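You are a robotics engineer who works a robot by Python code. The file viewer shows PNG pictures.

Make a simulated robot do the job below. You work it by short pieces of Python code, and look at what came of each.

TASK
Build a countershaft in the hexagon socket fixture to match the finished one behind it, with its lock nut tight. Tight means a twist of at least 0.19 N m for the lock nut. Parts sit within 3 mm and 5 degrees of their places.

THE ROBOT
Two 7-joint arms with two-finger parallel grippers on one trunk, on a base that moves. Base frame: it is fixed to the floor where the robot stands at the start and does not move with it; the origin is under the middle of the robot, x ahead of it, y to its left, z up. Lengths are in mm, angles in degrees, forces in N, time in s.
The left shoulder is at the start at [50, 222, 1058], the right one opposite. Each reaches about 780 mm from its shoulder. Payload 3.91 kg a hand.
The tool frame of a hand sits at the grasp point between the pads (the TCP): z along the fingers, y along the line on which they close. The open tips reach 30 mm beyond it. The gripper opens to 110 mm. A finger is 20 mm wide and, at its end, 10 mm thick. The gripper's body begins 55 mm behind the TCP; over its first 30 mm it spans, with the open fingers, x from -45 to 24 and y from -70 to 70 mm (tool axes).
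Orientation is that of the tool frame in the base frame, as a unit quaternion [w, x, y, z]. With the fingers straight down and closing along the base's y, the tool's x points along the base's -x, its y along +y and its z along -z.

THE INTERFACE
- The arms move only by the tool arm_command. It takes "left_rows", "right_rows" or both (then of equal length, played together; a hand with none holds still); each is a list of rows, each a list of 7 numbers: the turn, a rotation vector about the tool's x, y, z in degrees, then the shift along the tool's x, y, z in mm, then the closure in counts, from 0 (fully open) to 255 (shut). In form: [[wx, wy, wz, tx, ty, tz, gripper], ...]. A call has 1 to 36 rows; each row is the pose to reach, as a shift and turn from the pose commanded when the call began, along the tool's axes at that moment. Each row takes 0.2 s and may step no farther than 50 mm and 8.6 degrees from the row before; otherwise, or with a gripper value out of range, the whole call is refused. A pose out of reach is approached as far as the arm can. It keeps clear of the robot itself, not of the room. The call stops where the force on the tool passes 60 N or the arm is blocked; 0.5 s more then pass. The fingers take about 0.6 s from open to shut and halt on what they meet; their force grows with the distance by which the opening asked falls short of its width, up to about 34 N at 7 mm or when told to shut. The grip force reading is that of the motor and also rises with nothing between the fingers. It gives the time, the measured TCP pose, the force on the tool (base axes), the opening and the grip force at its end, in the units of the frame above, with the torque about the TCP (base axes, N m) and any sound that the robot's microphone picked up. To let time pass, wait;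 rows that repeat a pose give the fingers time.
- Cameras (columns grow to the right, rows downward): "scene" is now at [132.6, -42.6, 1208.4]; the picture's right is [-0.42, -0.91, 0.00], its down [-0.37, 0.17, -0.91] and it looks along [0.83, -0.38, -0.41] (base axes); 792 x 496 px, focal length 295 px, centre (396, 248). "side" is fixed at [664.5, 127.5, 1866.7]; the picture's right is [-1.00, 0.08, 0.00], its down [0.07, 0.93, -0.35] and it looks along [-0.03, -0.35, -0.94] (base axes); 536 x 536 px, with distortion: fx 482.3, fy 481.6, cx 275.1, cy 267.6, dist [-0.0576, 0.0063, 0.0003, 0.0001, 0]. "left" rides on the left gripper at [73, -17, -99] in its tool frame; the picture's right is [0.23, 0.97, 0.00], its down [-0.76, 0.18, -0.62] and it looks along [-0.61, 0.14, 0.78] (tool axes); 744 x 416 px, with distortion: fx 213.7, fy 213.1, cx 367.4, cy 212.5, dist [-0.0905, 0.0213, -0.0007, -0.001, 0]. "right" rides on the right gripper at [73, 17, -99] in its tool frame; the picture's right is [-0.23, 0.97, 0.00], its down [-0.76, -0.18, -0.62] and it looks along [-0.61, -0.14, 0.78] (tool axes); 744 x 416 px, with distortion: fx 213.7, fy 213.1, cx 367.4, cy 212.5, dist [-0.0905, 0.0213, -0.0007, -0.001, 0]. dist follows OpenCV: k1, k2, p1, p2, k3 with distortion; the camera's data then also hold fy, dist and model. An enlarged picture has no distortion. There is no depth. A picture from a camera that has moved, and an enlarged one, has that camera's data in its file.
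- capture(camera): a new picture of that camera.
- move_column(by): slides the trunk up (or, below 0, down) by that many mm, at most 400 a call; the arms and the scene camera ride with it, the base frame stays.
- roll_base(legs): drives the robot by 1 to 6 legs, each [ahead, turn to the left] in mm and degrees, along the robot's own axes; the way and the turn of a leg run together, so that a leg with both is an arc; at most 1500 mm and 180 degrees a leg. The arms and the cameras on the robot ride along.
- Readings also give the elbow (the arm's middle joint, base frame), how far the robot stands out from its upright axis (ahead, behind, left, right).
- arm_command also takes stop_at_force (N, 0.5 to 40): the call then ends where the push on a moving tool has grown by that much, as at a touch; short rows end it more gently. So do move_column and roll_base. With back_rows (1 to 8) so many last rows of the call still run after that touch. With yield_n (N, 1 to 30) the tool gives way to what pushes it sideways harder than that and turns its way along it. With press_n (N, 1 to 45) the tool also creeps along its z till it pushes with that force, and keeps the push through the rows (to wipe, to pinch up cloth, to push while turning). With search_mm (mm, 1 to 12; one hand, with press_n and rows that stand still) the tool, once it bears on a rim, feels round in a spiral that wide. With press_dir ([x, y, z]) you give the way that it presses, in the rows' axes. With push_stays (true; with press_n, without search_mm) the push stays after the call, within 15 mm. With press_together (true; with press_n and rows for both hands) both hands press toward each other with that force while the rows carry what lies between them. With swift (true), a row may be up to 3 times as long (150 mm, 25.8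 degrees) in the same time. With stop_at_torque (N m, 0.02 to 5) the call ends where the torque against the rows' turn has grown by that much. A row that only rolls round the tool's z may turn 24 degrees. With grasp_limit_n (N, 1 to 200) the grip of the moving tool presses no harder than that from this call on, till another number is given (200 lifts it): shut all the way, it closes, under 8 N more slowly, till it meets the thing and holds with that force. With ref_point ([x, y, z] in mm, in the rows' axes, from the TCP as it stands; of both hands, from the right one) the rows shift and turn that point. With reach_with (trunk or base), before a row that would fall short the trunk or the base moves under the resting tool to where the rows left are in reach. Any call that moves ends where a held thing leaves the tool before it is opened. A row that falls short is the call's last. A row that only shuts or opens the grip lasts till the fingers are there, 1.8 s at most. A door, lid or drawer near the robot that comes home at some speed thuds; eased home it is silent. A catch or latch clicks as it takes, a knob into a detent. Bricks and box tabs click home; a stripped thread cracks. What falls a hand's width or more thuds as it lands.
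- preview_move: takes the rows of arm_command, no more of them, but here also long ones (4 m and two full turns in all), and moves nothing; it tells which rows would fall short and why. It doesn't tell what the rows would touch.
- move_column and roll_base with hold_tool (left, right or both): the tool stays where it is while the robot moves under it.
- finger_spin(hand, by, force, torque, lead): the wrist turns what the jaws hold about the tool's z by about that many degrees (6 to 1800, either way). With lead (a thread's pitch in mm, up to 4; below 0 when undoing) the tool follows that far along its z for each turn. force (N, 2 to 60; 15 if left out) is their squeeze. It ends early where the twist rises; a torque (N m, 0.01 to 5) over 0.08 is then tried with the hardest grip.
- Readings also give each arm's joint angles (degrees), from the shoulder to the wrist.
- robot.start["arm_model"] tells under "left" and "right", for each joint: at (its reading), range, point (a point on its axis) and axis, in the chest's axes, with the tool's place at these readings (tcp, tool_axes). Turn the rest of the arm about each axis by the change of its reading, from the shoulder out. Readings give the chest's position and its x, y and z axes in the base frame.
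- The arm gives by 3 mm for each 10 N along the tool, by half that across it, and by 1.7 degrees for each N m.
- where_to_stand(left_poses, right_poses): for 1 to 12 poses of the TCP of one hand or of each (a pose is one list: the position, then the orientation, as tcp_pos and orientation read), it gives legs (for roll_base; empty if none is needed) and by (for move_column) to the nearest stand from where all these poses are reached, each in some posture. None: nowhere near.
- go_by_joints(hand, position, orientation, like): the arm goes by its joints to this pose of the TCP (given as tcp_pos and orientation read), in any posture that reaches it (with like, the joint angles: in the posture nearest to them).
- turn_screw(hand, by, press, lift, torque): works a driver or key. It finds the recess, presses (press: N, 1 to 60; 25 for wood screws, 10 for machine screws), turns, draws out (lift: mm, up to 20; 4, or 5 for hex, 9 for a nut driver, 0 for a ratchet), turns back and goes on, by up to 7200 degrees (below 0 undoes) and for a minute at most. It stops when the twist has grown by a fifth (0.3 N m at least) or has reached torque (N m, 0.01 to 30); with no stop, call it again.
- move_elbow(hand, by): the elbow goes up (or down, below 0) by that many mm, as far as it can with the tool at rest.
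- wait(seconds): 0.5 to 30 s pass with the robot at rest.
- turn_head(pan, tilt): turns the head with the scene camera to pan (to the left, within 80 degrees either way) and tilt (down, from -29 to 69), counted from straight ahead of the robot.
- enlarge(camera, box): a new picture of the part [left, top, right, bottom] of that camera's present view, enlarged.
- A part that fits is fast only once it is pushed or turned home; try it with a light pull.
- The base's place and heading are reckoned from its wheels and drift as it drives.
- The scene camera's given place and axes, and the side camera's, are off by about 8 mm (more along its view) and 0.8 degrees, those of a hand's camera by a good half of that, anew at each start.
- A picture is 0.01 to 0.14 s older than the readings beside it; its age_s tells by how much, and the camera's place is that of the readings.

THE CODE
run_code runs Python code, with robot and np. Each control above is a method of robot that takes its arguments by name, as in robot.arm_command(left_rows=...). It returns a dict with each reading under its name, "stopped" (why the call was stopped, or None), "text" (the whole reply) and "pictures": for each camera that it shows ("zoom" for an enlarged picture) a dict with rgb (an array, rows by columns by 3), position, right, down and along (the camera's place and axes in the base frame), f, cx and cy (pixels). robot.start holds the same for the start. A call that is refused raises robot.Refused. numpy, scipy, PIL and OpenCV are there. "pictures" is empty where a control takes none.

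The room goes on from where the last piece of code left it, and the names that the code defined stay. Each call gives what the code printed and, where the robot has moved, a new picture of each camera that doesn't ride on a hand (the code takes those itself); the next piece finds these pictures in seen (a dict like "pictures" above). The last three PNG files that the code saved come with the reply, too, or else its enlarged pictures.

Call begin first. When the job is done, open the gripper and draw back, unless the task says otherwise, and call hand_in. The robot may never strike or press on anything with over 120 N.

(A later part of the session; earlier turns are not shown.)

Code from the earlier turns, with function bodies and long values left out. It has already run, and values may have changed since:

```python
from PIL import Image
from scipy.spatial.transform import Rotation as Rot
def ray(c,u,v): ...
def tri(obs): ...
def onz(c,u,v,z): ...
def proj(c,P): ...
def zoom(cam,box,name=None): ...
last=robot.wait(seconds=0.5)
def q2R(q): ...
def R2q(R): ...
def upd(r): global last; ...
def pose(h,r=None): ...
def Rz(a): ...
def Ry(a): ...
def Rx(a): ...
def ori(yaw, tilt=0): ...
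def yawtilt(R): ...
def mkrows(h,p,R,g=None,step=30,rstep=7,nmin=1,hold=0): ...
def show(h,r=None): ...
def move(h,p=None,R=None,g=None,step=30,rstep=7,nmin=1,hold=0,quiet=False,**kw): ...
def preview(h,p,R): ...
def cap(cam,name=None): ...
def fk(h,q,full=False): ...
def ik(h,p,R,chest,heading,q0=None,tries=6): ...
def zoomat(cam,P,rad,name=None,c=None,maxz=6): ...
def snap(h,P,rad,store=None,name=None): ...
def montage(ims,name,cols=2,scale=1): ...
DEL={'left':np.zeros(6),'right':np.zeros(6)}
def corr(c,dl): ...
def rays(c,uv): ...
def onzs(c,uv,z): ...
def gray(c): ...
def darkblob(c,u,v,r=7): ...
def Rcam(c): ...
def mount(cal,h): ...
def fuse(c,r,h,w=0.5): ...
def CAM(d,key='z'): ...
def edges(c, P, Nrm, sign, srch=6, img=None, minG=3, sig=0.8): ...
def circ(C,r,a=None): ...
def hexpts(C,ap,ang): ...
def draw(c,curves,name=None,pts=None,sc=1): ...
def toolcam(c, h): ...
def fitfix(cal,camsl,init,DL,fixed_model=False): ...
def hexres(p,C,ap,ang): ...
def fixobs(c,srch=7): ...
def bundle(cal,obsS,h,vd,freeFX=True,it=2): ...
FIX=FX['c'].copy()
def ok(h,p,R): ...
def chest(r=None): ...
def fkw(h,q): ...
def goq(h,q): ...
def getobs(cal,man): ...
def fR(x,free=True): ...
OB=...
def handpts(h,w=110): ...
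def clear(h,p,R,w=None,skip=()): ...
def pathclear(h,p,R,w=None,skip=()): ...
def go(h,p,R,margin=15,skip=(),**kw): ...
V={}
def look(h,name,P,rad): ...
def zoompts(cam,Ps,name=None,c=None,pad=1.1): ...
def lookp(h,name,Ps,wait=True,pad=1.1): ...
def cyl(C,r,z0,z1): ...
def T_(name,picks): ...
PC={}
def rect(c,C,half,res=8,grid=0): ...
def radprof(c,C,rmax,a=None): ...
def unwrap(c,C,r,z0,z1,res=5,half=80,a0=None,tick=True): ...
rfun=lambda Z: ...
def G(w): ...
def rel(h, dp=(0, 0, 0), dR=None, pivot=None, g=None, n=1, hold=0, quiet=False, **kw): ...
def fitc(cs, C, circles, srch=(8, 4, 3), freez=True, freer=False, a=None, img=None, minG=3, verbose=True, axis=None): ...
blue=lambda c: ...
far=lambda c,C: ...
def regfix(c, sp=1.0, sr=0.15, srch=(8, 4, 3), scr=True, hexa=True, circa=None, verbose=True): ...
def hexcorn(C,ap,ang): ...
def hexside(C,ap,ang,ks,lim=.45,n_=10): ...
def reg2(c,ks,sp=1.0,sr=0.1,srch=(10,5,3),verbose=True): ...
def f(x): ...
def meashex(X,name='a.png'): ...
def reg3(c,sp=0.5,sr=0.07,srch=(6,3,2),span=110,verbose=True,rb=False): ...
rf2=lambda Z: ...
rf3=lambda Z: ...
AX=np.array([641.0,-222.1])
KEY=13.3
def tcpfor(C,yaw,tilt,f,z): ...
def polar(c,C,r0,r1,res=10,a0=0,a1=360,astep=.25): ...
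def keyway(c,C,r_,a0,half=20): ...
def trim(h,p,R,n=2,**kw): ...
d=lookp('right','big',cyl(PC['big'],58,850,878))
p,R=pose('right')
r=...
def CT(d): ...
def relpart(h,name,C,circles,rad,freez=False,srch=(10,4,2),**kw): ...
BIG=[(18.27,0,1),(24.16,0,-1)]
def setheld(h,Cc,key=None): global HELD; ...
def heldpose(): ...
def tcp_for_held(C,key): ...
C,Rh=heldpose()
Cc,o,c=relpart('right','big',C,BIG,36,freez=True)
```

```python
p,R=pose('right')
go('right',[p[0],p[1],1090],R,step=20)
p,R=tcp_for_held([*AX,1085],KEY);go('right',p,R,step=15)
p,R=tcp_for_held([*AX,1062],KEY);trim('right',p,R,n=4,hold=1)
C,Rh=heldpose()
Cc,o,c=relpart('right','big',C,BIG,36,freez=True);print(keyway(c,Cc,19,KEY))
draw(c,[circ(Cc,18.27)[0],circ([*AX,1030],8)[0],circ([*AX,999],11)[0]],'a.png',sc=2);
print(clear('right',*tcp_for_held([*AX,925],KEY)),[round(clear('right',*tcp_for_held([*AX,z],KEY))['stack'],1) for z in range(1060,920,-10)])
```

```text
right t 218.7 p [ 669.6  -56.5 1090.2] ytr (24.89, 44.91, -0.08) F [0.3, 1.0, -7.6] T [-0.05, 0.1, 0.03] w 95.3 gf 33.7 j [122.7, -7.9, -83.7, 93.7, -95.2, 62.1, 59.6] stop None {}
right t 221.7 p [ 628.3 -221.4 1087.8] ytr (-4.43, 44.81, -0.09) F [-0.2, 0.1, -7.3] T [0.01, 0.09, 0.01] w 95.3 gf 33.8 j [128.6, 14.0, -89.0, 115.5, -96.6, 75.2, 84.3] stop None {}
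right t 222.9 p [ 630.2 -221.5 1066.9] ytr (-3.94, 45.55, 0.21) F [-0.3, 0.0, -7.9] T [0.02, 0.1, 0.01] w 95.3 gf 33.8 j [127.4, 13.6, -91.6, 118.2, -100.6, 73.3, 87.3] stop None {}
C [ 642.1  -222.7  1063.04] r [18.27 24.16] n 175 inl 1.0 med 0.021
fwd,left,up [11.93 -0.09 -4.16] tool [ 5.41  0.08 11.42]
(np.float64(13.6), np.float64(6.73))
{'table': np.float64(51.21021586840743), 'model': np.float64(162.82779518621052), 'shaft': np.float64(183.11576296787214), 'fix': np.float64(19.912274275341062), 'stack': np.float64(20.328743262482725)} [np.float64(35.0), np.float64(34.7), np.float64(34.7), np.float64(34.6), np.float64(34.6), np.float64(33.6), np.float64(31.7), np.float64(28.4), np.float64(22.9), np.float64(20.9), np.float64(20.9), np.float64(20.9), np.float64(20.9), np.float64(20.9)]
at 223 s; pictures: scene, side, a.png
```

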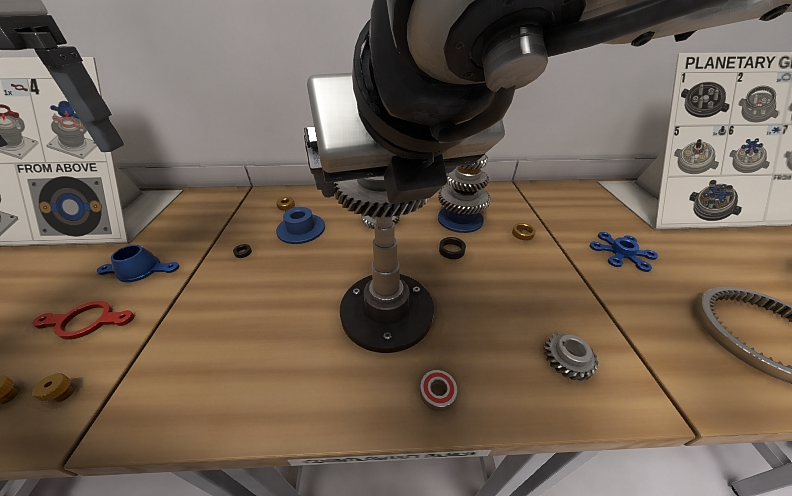

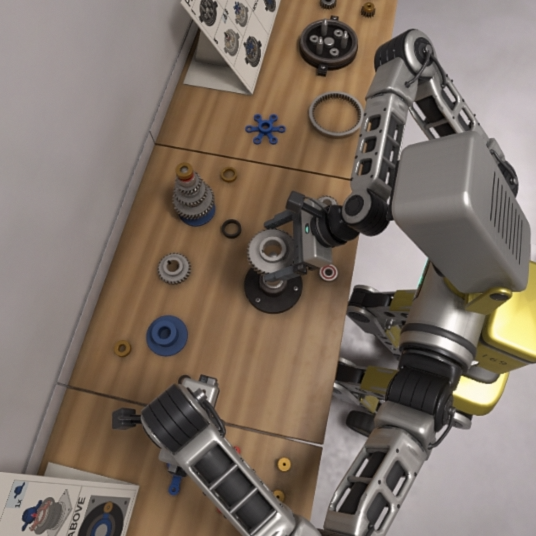

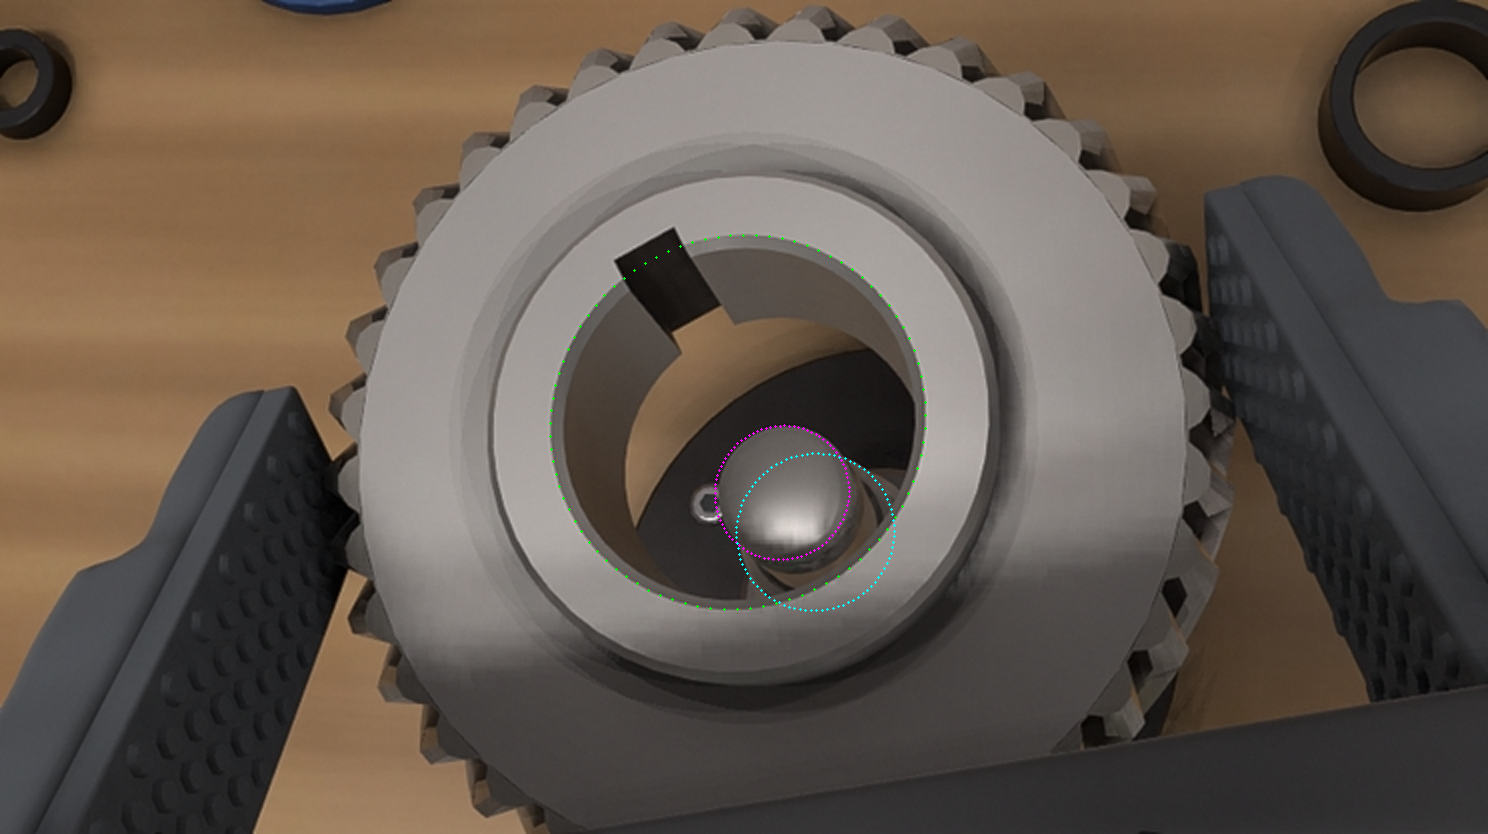

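```python
go('left',[770,-60,1040],ori(-40,20),g=G(20))
go('left',[775,-100,945],ori(-50,30),step=20)
def lower_to(z,key=None,n=None,f=5,step=5):
    h=HELD['h'];C,Rh=heldpose();k=np.degrees(np.arctan2(Rh[1,0],Rh[0,0])) if key is None else key
    p,R=tcp_for_held([*AX,z],k)
    return trim(h,p,R,n=n or max(2,int(np.ceil(abs(z-C[2])/step))),hold=1,stop_at_force=f)
r=lower_to(1010,KEY)
assert not r['stopped']
r=lower_to(968,KEY,step=4)
C,Rh=heldpose();print(C,Rot.from_matrix(Rh).as_rotvec(degrees=True))
d1=lookp('right','ins',np.r_[cyl(C,36,C[2],C[2]),cyl(AX,9,1030,1030)]);d2=lookp('left','ins',np.r_[cyl(AX,50,930,960),cyl(AX,25,890,1000)],False)
montage([d1['z']['rgb'],d2['z']['rgb']],'a.png')
```

```text
left t 225.1 p [ 768.3  -59.  1040.2] ytr (-39.78, 20.22, 0.03) F [-0.6, -0.6, -0.4] T [0.0, -0.02, 0.0] w 20.1 gf 0.1 j [142.3, 65.1, -119.3, 115.8, -75.2, 82.1, 36.0] stop None {}
left t 226.8 p [ 775.3 -100.3  944.6] ytr (-50.31, 29.55, -0.05) F [0.2, 0.2, 0.0] T [-0.01, -0.03, 0.0] w 20.1 gf 0.0 j [126.8, 67.7, -121.8, 123.9, -94.2, 60.1, 35.2] stop None {}
right t 229.4 p [ 628.4 -219.3 1014.1] ytr (-4.41, 45.33, 0.15) F [-0.7, 0.4, -7.8] T [0.02, 0.07, -0.01] w 95.3 gf 33.4 j [122.6, 11.5, -96.7, 122.4, -109.5, 72.3, 95.0] stop None {}
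right t 232.1 p [ 629.  -223.4  971.9] ytr (-4.19, 45.31, -0.38) F [0.0, -0.2, -6.9] T [0.02, 0.09, 0.02] w 95.3 gf 33.9 j [118.5, 10.3, -101.6, 124.6, -117.3, 71.1, 100.3] stop None {}
[ 640.94 -224.31  967.46] [ 0.34 -0.18 13.29]
at 233 s; pictures: scene, side, a.png
```

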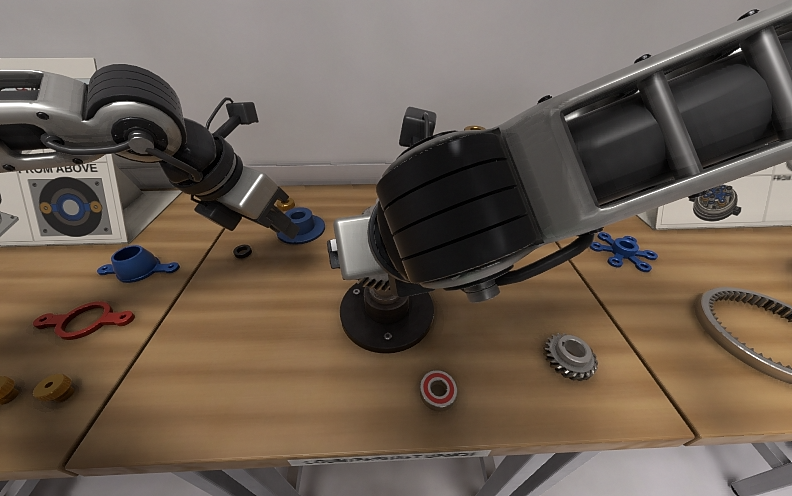

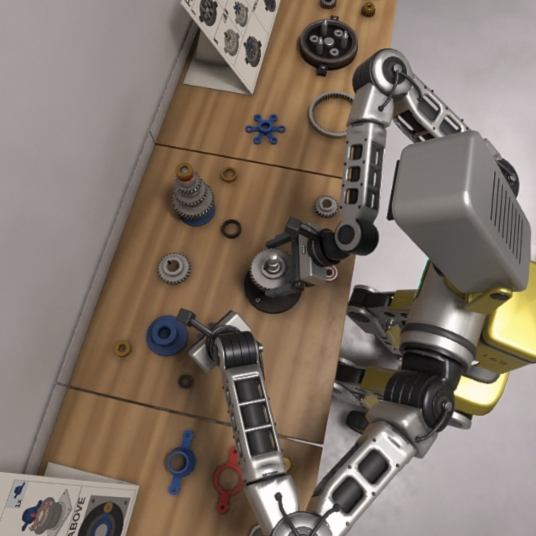

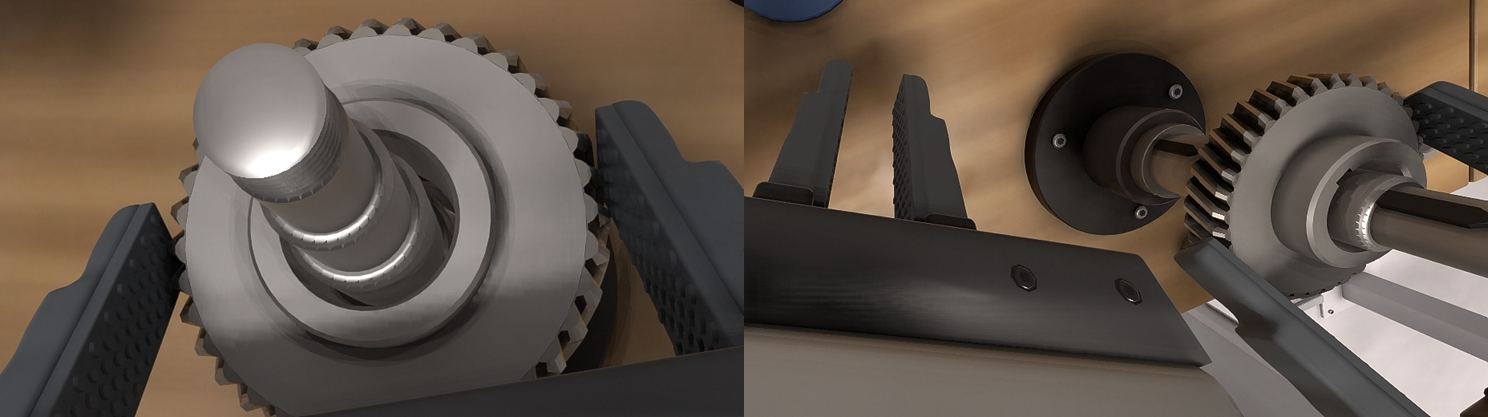

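```python
def shaftoff(name='a.png',rad=30,top=1030.1,verbose=True,span=100):
    h=HELD['h'];upd(robot.wait(seconds=0.5));C,Rh=heldpose()
    d=lookp(h,'ins',np.r_[cyl(C,rad,C[2],C[2]),cyl(AX,11,top,top)],False);c=CT(d)
    fa=lambda c,C: np.degrees(np.arctan2(C[1]-c['position'][1],C[0]-c['position'][0]))+np.arange(-span,span+1,3)
    dist=np.linalg.norm(c['position']-[*AX,top]);px=c['f']/dist
    T,_,E=fitc([c],[*AX,top],[(8,0,0,fa)],srch=(int(1.8*px),int(.6*px)+2,3),freez=False,verbose=verbose,minG=2)
    draw(c,[circ(T,8)[0],circ(C,HELD.get('ri',18.27))[0]],name,pts=E[0][2])
    off=C[:2]-T[:2];w=Rot.from_matrix(Rz(-np.degrees(np.arctan2(Rh[1,0],Rh[0,0])))@Rh).as_rotvec(degrees=True)
    k=np.degrees(np.arctan2(Rh[1,0],Rh[0,0]));lean=Rh[:,2]
    print('off',off,'z',round(C[2],1),'key',round(k,2),'lean deg',np.degrees(lean[:2]),'F',last[h+'_contact_force'],'T',last[h+'_torque'])
    return off,k,lean
def level(lean): return Rot.from_rotvec(np.cross(lean,[0,0,1])).as_matrix()
for it in range(3):
    off,k,lean=shaftoff()
    if np.hypot(*off)<0.3: break
    rel('right',[-off[0]*.9,-off[1]*.9,0],Rz(KEY-k)@level(lean) if it==0 else None,pivot=heldpose()[0],n=2,hold=1)
```

```text
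C [ 639.24 -223.39 1030.1 ] r [8.] n 56 inl 1.0 med 0.054
off [ 1.7  -0.76] z 967.6 key 13.14 lean deg [-0.14 -0.29] F [0.7, -0.1, -6.8] T [0.02, 0.09, -0.01]
right t 234.1 p [ 628.9 -222.   973.1] ytr (-3.79, 44.93, 0.17) F [1.0, -0.3, -7.8] T [0.01, 0.1, 0.0] w 95.3 gf 34.2 j [118.7, 10.2, -101.5, 124.5, -116.7, 71.1, 99.5] stop None {}
C [ 640.2  -222.67 1030.1 ] r [8.] n 57 inl 1.0 med 0.025
off [ 0.51 -0.1 ] z 968.3 key 13.69 lean deg [0.28 0.17] F [0.1, 0.6, -7.8] T [0.04, 0.12, 0.0]
right t 235.2 p [ 628.8 -221.9  972.8] ytr (-3.79, 44.93, 0.17) F [0.1, -0.8, -7.9] T [0.02, 0.08, 0.02] w 95.3 gf 33.7 j [118.6, 10.2, -101.5, 124.4, -116.7, 71.1, 99.5] stop None {}
C [ 640.26 -222.75 1030.1 ] r [8.] n 58 inl 1.0 med 0.028
off [ 0.46 -0.02] z 968.3 key 13.69 lean deg [0.28 0.17] F [0.7, 0.0, -7.0] T [-0.01, 0.1, -0.01]
right t 236.4 p [ 627.1 -221.7  973.1] ytr (-3.79, 44.93, 0.17) F [0.0, -0.1, -6.8] T [-0.01, 0.09, -0.02] w 95.3 gf 33.6 j [118.7, 10.1, -101.4, 124.7, -116.7, 71.3, 99.7] stop None {}
at 236 s; pictures: scene, side, a.png
```

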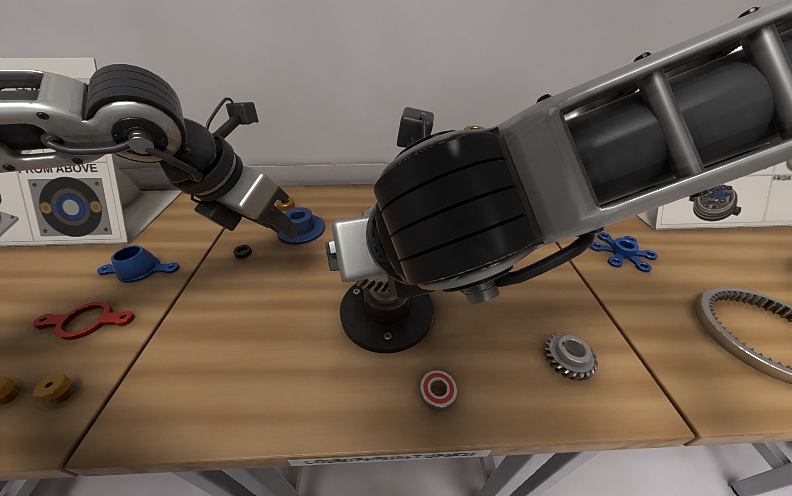

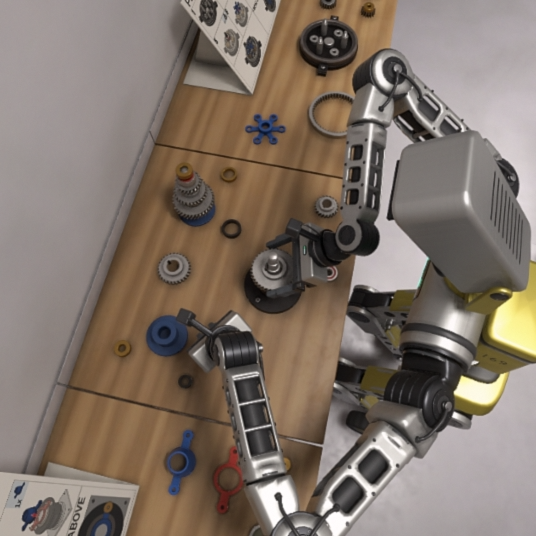

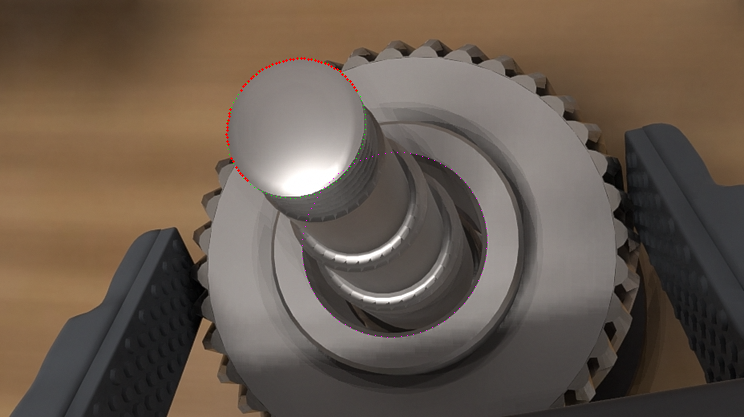

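```python
off,k,lean=shaftoff()
r=rel('right',[-off[0]*.7,-off[1]*.7,-10],n=8,hold=1,stop_at_force=6)
if not r['stopped']:
    r=rel('right',[0,0,-11],n=8,hold=1,stop_at_force=6)
off,k,lean=shaftoff()
d2=lookp('left','ins',np.r_[cyl(AX,50,915,940),cyl(AX,25,890,990)],False);Image.fromarray(d2['z']['rgb']).save('b.png')
```

```text
C [ 639.97 -222.7  1030.1 ] r [8.] n 58 inl 0.98 med 0.02
off [-0.96  0.21] z 968.6 key 13.65 lean deg [0.29 0.27] F [0.1, -0.2, -6.6] T [0.01, 0.15, 0.0]
right t 239.6 p [ 629.2 -222.2  964.6] ytr (-3.79, 44.82, 0.17) F [-0.2, -1.5, -7.6] T [-0.02, 0.05, -0.02] w 95.3 gf 34.1 j [118.2, 9.4, -102.7, 124.6, -118.1, 70.8, 100.9] stop None {}
right t 241.5 p [ 628.8 -221.2  952.2] ytr (-3.83, 44.93, 0.27) F [1.4, -2.3, -6.3] T [-0.02, 0.04, -0.01] w 95.3 gf 34.0 j [116.7, 8.8, -104.1, 125.0, -120.7, 70.9, 102.3] stop None {}
C [ 639.86 -222.46 1030.1 ] r [8.] n 54 inl 1.0 med 0.04
off [0.85 0.38] z 947.7 key 13.65 lean deg [0.29 0.27] F [1.6, -0.8, -7.1] T [0.01, 0.06, -0.02]
at 242 s; pictures: scene, side, a.png, b.png
```

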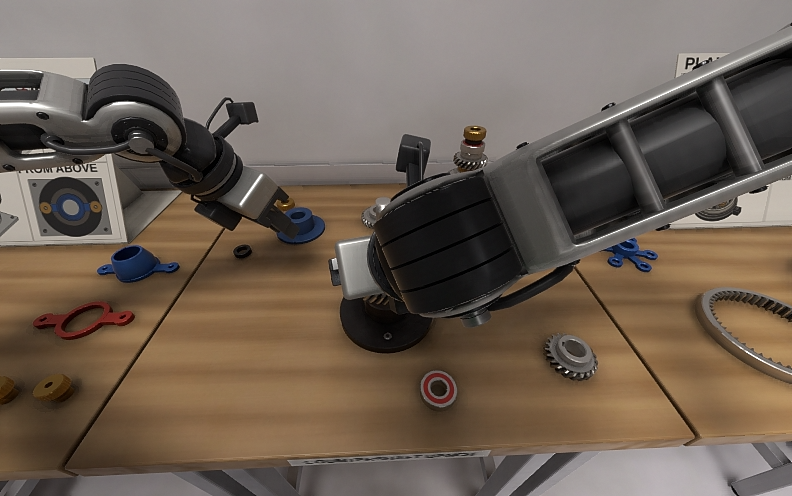

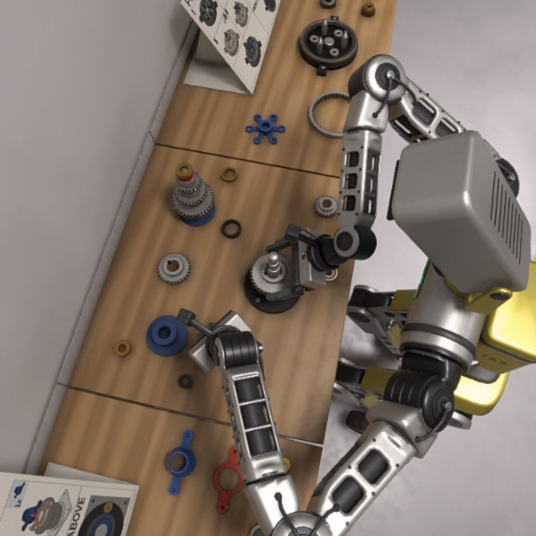

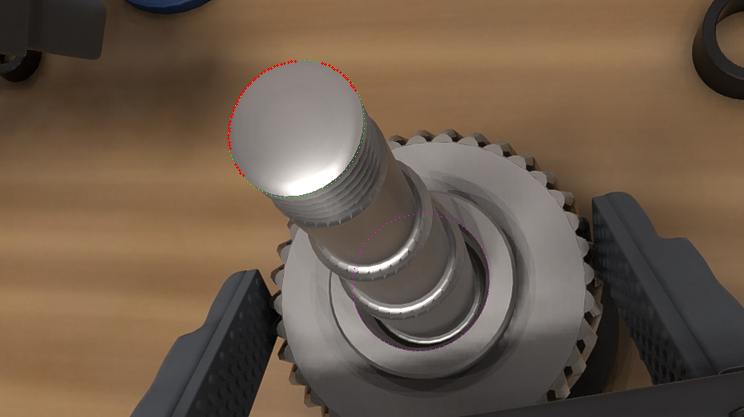

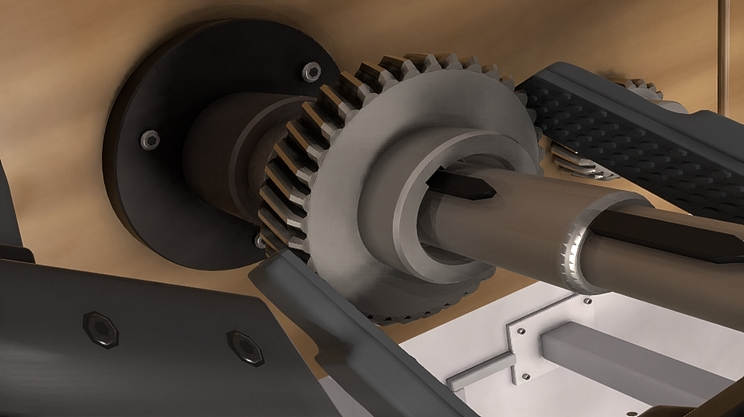

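```python
r=rel('right',[0,-0.3,-27],n=18,hold=1,stop_at_force=8)
print(heldpose()[0])
d2=lookp('left','ins',np.r_[cyl(AX,50,900,925),cyl(AX,25,890,970)]);Image.fromarray(d2['z']['rgb']).save('b.png');show('right')
```

```text
right t 246.0 p [ 628.2 -221.4  930.1] ytr (-3.64, 45.33, 0.09) F [3.2, 0.2, -0.5] T [0.1, -0.04, -0.03] w 95.3 gf 34.2 j [114.1, 7.8, -107.0, 125.6, -125.7, 70.8, 105.5] stop None {}
[ 640.15 -222.23  925.66]
right t 246.5 p [ 628.2 -221.5  930.1] ytr (-3.64, 45.33, 0.09) F [3.7, 0.5, -0.8] T [0.04, 0.04, -0.03] w 95.3 gf 33.8 j [114.2, 7.8, -107.0, 125.6, -125.7, 70.8, 105.5] stop None {}
at 247 s; pictures: scene, side, b.png
```

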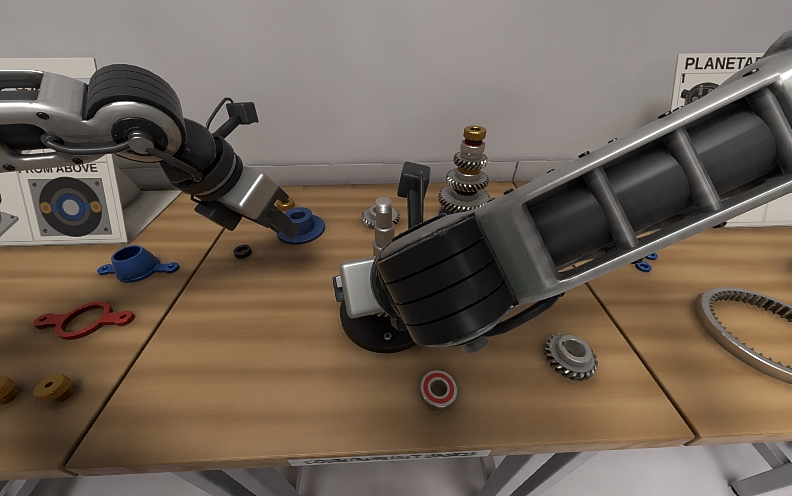

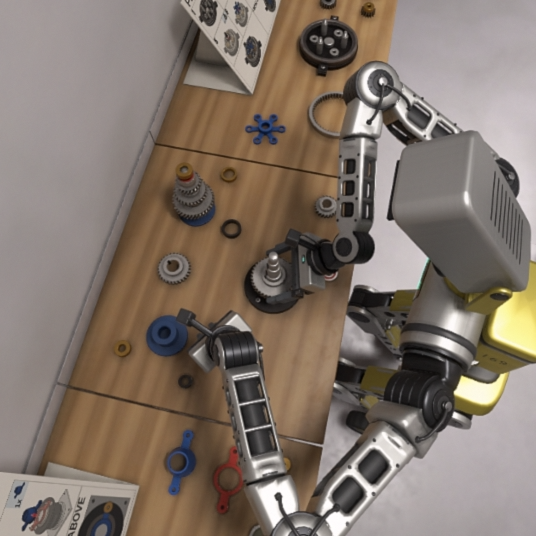

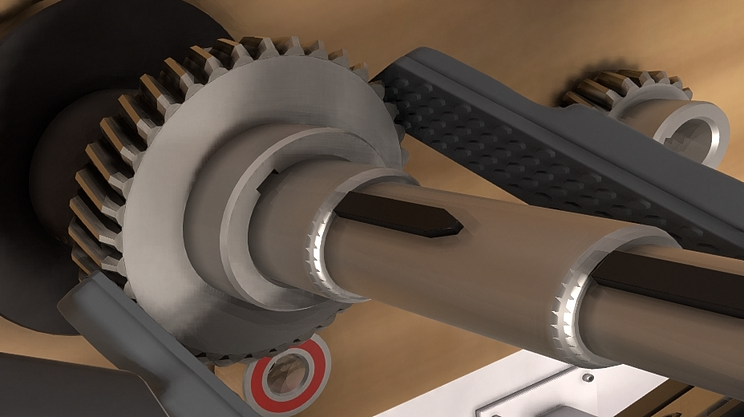

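```python
rel('right',[0.4,0,-1.5],n=2,hold=1)
rel('right',g=0,hold=1)
p,R=pose('right');rel('right',-R[:,2]*95,n=8)
OB['stack']=[(FIX[:2],[(899,915,48),(915,925,25),(899,937,19),(937,975,16),(975,1031,13)])]
d2=lookp('left','ins',np.r_[cyl(AX,50,900,925),cyl(AX,25,890,970)]);c=CAM(d2)
C,_,_=fitc([c],[*AX,925],[(24.16,0,0)],srch=(5,3),freez=True)
draw(c,[circ([*AX,925],24.16)[0],circ([*AX,925],18.27)[0],circ([*AX,937],17)[0]],'a.png',sc=2);
```

```text
right t 247.2 p [ 628.1 -221.4  930.1] ytr (-3.7, 45.43, -0.06) F [1.9, -0.6, 5.1] T [0.04, -0.02, -0.02] w 95.3 gf 33.7 j [114.1, 7.8, -107.1, 125.6, -126.0, 70.9, 105.5] stop None {}
right t 249.0 p [ 628.  -221.2  928.1] ytr (-3.6, 45.33, -0.01) F [0.6, 0.1, 0.2] T [-0.01, -0.05, -0.01] w 109.9 gf 0.1 j [113.9, 7.8, -107.1, 125.5, -126.0, 70.9, 105.4] stop None {}
right t 251.1 p [ 560.2 -217.2  990.4] ytr (-3.7, 45.43, -0.06) F [-0.5, -0.1, -0.3] T [-0.04, -0.01, 0.02] w 109.9 gf 0.0 j [123.0, 12.3, -95.2, 137.2, -111.8, 77.8, 107.9] stop None {}
C [ 643.72 -218.48  928.66] r [24.16] n 60 inl 0.75 med 0.083
at 252 s; pictures: scene, side, a.png
```

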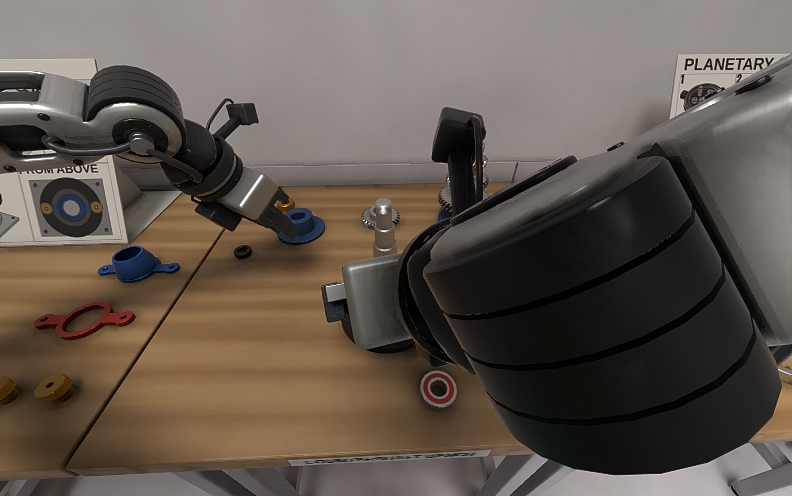

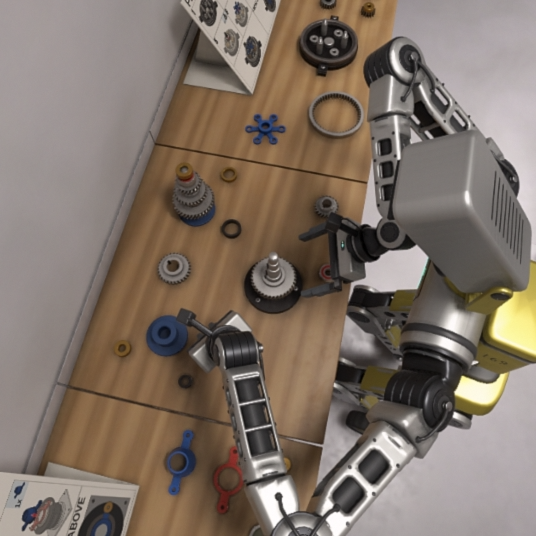

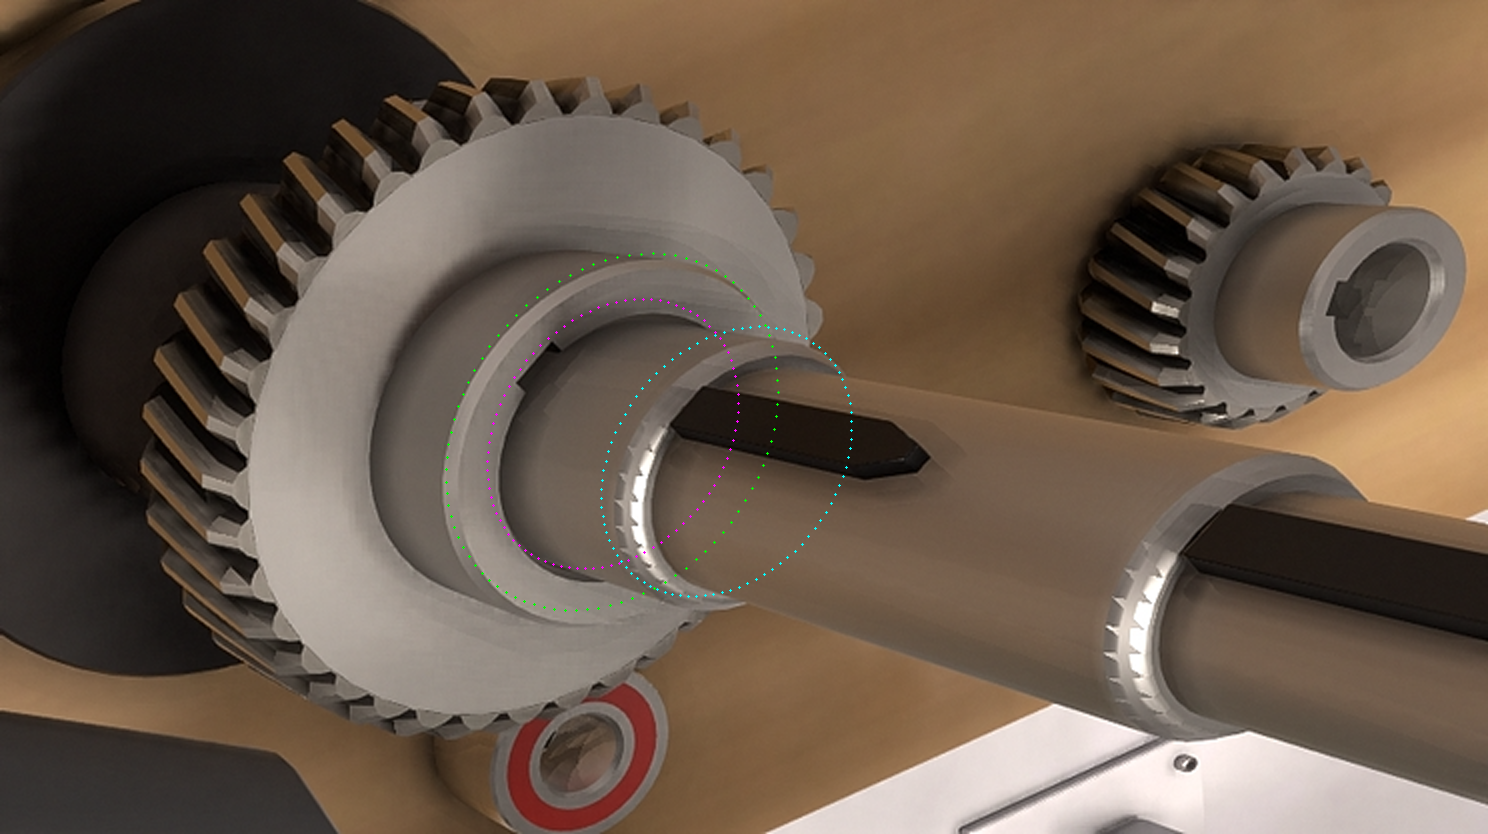

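```python
go('right',[585,-370,985],ori(-4,45),g=G(70))
go('right',tcpfor(PC['blk'],-4,45,12,930),ori(-4,45),step=20)
d=lookp('right','blk',cyl(PC['blk'],34,850,864))
cs=[CAM(V['blk'][i]) for i in (0,2,3)]
red=lambda c: c['rgb'][...,0].astype(float)*1.5-c['rgb'][...,2]
C,rs,E=fitc(cs,PC['blk'],[(22.5,0,1,far)],srch=(8,4,2),freer=True,img=red)
print(radprof(cs[2],C,26))
PC['blk']=C.copy()
draw(cs[2],[circ(C,rs[0])[0],circ(C,18.2)[0],circ(C-[0,0,12],17.3)[0]],'a.png',sc=2);
```

```text
right t 253.2 p [ 582.9 -369.3  984.1] ytr (-3.96, 44.97, -0.03) F [-0.3, 0.6, -0.2] T [0.0, 0.02, 0.0] w 70.1 gf 0.1 j [120.2, 46.1, -106.7, 137.7, -116.5, 62.7, 77.8] stop None {}
right t 255.3 p [ 716.2 -368.1  929.9] ytr (-4.22, 44.71, 0.0) F [0.5, 0.0, 0.3] T [-0.02, 0.03, 0.01] w 70.1 gf 0.1 j [106.8, 27.6, -108.8, 108.7, -123.3, 53.9, 73.1] stop None {}
C [ 726.31 -368.26  862.17] r [23.15] n 103 inl 0.87 med 0.104
[(np.float64(22.75), -16)]
at 256 s; pictures: scene, side, a.png
```

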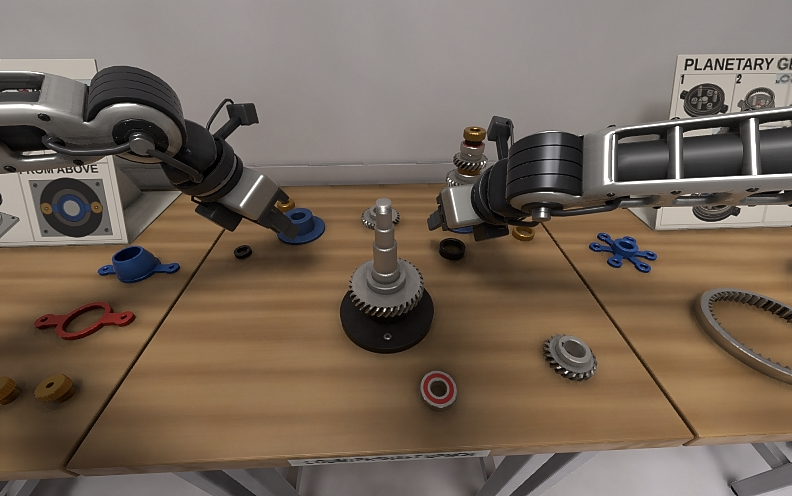

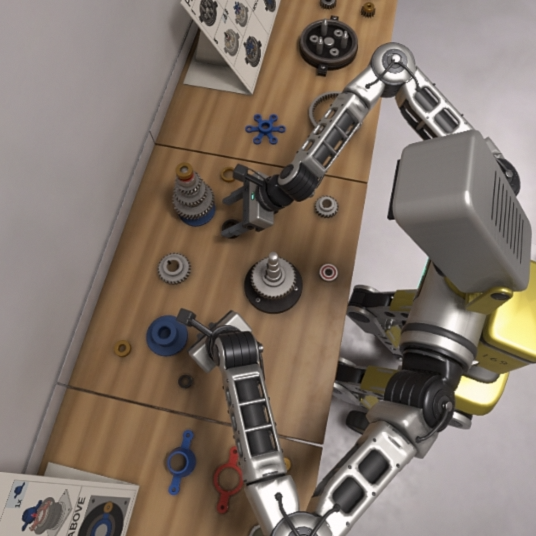

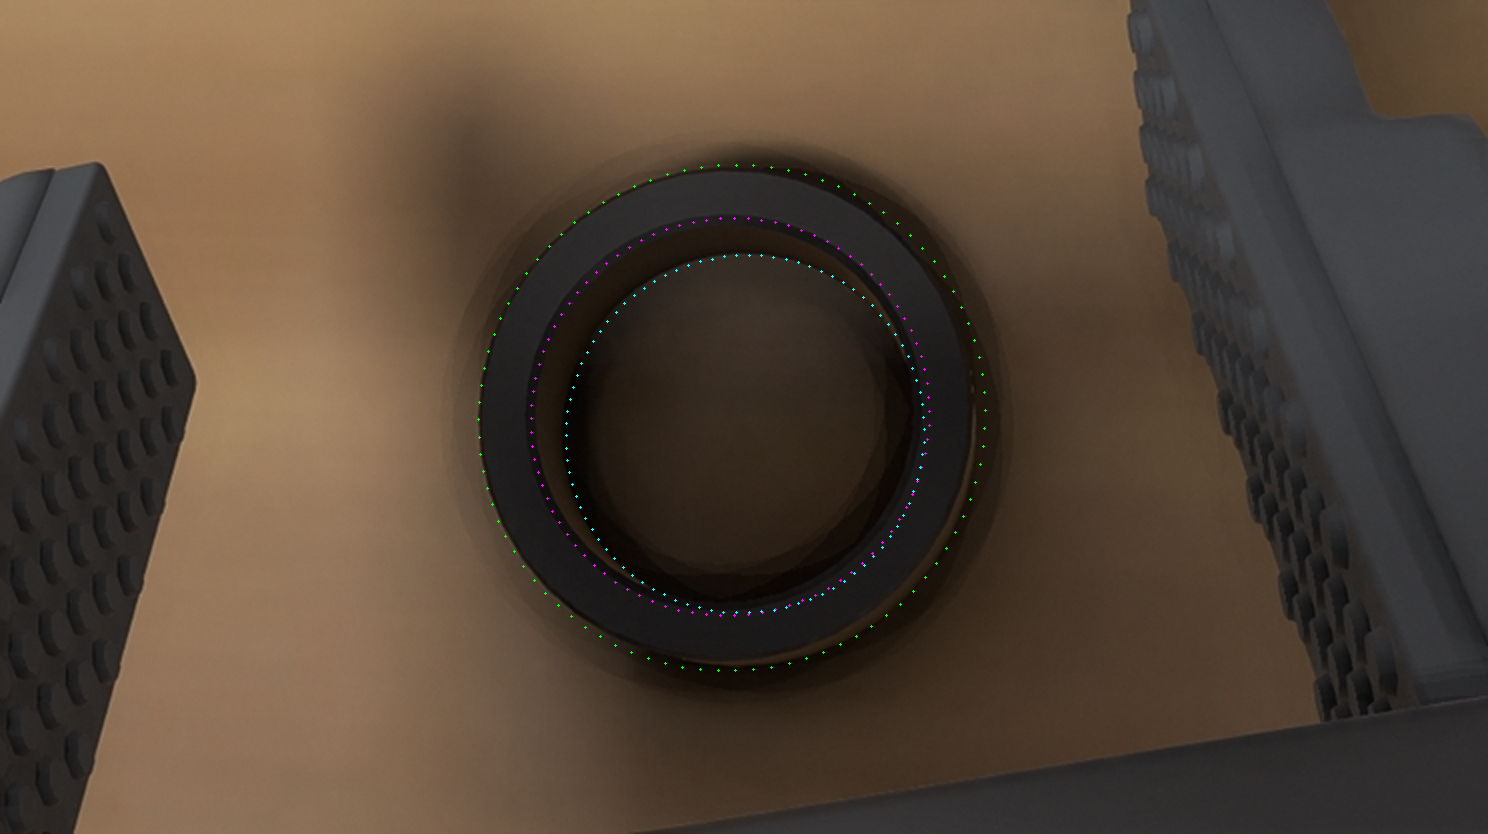

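```python
bl=lambda c: (c['rgb'][...,2].astype(float)*2-c['rgb'][...,0])*2
BLK=[(22.4,0,-1)]
PC['blk'][2]=862
print(pathclear('right',tcpfor(PC['blk'],-4,45,13,880),ori(-4,45)))
trim('right',tcpfor(PC['blk'],-4,45,13,886),ori(-4,45),n=8,hold=1,stop_at_force=4)
Cc,o,c=relpart('right','blk',PC['blk'],BLK,30,img=bl)
r=rel('right',Rz(-4)@[o[0]-13,o[1],0]+[0,0,-12],n=12,stop_at_force=3)
rel('right',[0,0,0.8],hold=1)
Cc,o,c=relpart('right','blk',PC['blk'],BLK,30,img=bl)
draw(c,[circ(Cc,22.4)[0]],'a.png');
```

```text
('table', 1.7)
right t 258.0 p [ 713.9 -368.4  887.6] ytr (-3.9, 44.82, 0.13) F [0.3, -0.5, 0.7] T [-0.01, 0.02, -0.02] w 70.1 gf 0.2 j [101.8, 27.2, -111.3, 108.7, -131.2, 52.1, 77.1] stop None {}
C [ 726.72 -368.65  862.  ] r [22.4] n 86 inl 0.98 med 0.032
fwd,left,up [ 12.8    0.71 -26.  ] tool [-9.3  -0.72 27.45]
right t 261.3 p [ 713.7 -369.4  879.1] ytr (-3.85, 44.92, 0.02) F [0.6, 0.5, 0.5] T [0.03, -0.04, -0.02] w 70.1 gf 0.0 j [100.4, 27.2, -111.4, 108.6, -132.9, 52.1, 77.8] stop stopped in row 11 (right hand): the force on the tool changed by as much as was asked; the commanded pose now lies on the row's line, as far along as the tool got {}
right t 261.7 p [ 713.7 -369.4  879.1] ytr (-3.85, 44.92, 0.02) F [-0.4, -0.1, 1.2] T [0.04, -0.02, 0.02] w 70.1 gf 0.0 j [100.4, 27.2, -111.4, 108.6, -132.9, 52.1, 77.8] stop None {}
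C [ 727.09 -369.58  862.  ] r [22.4] n 83 inl 1.0 med 0.024
fwd,left,up [ 13.38   0.62 -17.1 ] tool [-2.6  -0.62 21.56]
at 262 s; pictures: scene, side, a.png
```

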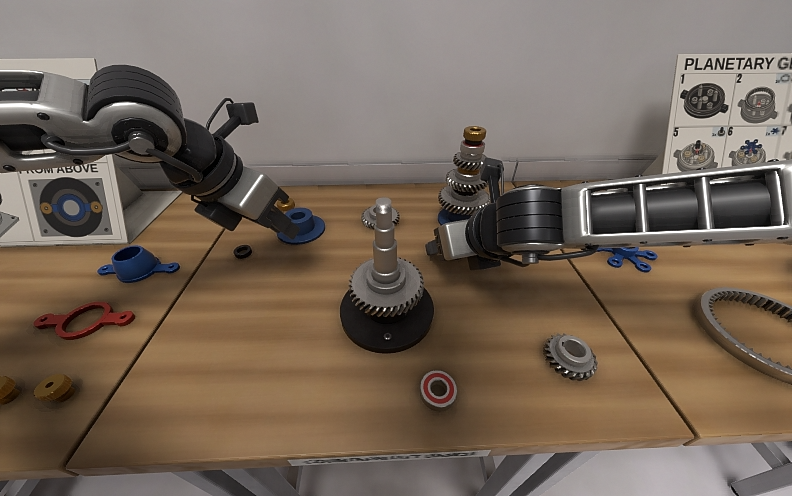

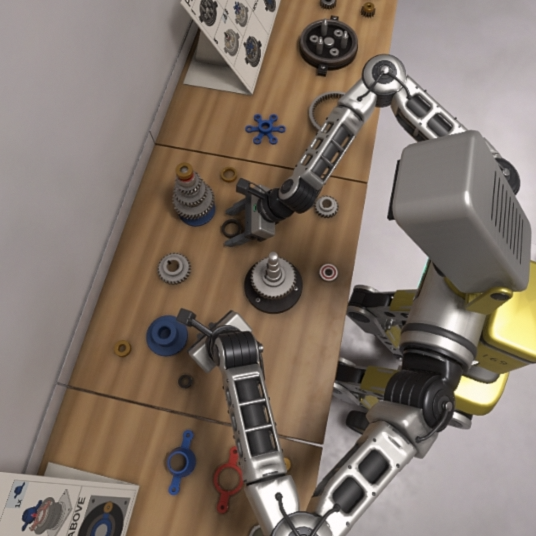

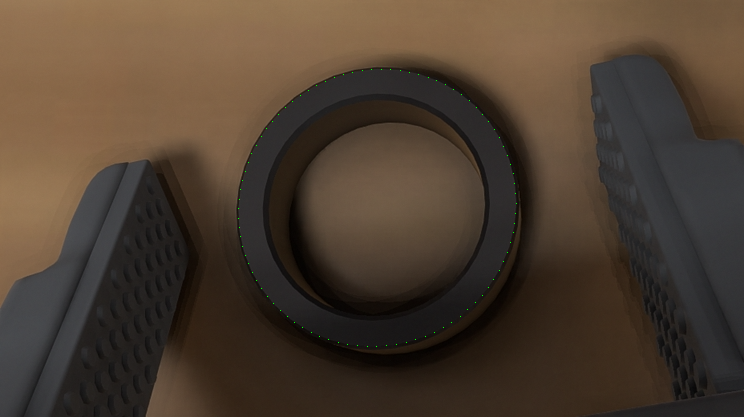

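```python
rel('right',[0,0.4,0.8],hold=1)
rel('right',g=G(51),hold=1)
rel('right',g=255,hold=2,grasp_limit_n=25)
Cc,o,c=relpart('right','blk',PC['blk'],BLK,30,img=bl)
setheld('right',Cc,yawtilt(pose('right')[1])[0]);HELD['ri']=18.3
rel('right',[0,0,10],n=4,hold=1)
rel('right',[-10,0,60],n=6,hold=1)
C,Rh=heldpose()
Cc2,o,c2=relpart('right','blk',C,BLK,30,img=bl,freez=True)
montage([draw(c,[circ(Cc,22.4)[0],circ(Cc-[0,0,11],17.3)[0]]),draw(c2,[circ(C,22.4)[0],circ(C-[0,0,11],17.3)[0]])],'a.png')
```

```text
right t 262.7 p [ 713.2 -367.1  879. ] ytr (-4.0, 44.82, 0.09) F [0.3, 0.1, -0.4] T [0.02, -0.01, 0.03] w 70.1 gf 0.1 j [100.6, 27.2, -111.3, 108.6, -132.7, 52.2, 77.6] stop None {}
right t 263.5 p [ 713.2 -367.1  879.2] ytr (-4.0, 44.82, 0.09) F [-0.5, 0.5, 0.4] T [0.02, 0.01, 0.02] w 50.9 gf 0.0 j [100.6, 27.2, -111.3, 108.6, -132.6, 52.2, 77.6] stop None {}
right t 264.7 p [ 713.2 -367.1  879.2] ytr (-4.05, 44.82, 0.19) F [0.1, 1.3, -0.5] T [-0.03, -0.02, -0.01] w 44.1 gf 19.9 j [100.6, 27.2, -111.3, 108.6, -132.7, 52.2, 77.6] stop None {}
C [ 726.1  -368.07  862.  ] r [22.4] n 69 inl 0.77 med 0.087
fwd,left,up [ 12.93  -0.09 -17.2 ] tool [-2.95  0.06 21.32]
right t 266.4 p [ 714.1 -368.5  888.8] ytr (-3.9, 44.82, 0.13) F [-0.5, 0.3, -1.0] T [0.03, -0.01, -0.02] w 44.1 gf 20.0 j [101.7, 27.4, -110.6, 108.9, -130.8, 52.6, 76.6] stop None {}
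right t 268.0 p [ 702.  -368.   949.1] ytr (-3.9, 44.82, 0.13) F [-0.1, -0.6, -0.1] T [0.03, -0.02, -0.02] w 44.1 gf 20.3 j [109.3, 29.7, -107.2, 111.7, -120.3, 55.5, 71.6] stop None {}
C [ 715.51 -369.    930.61] r [22.4] n 82 inl 0.99 med 0.031
fwd,left,up [ 13.34   0.01 -18.39] tool [-3.5  -0.05 22.45]
at 269 s; pictures: scene, side, a.png
```

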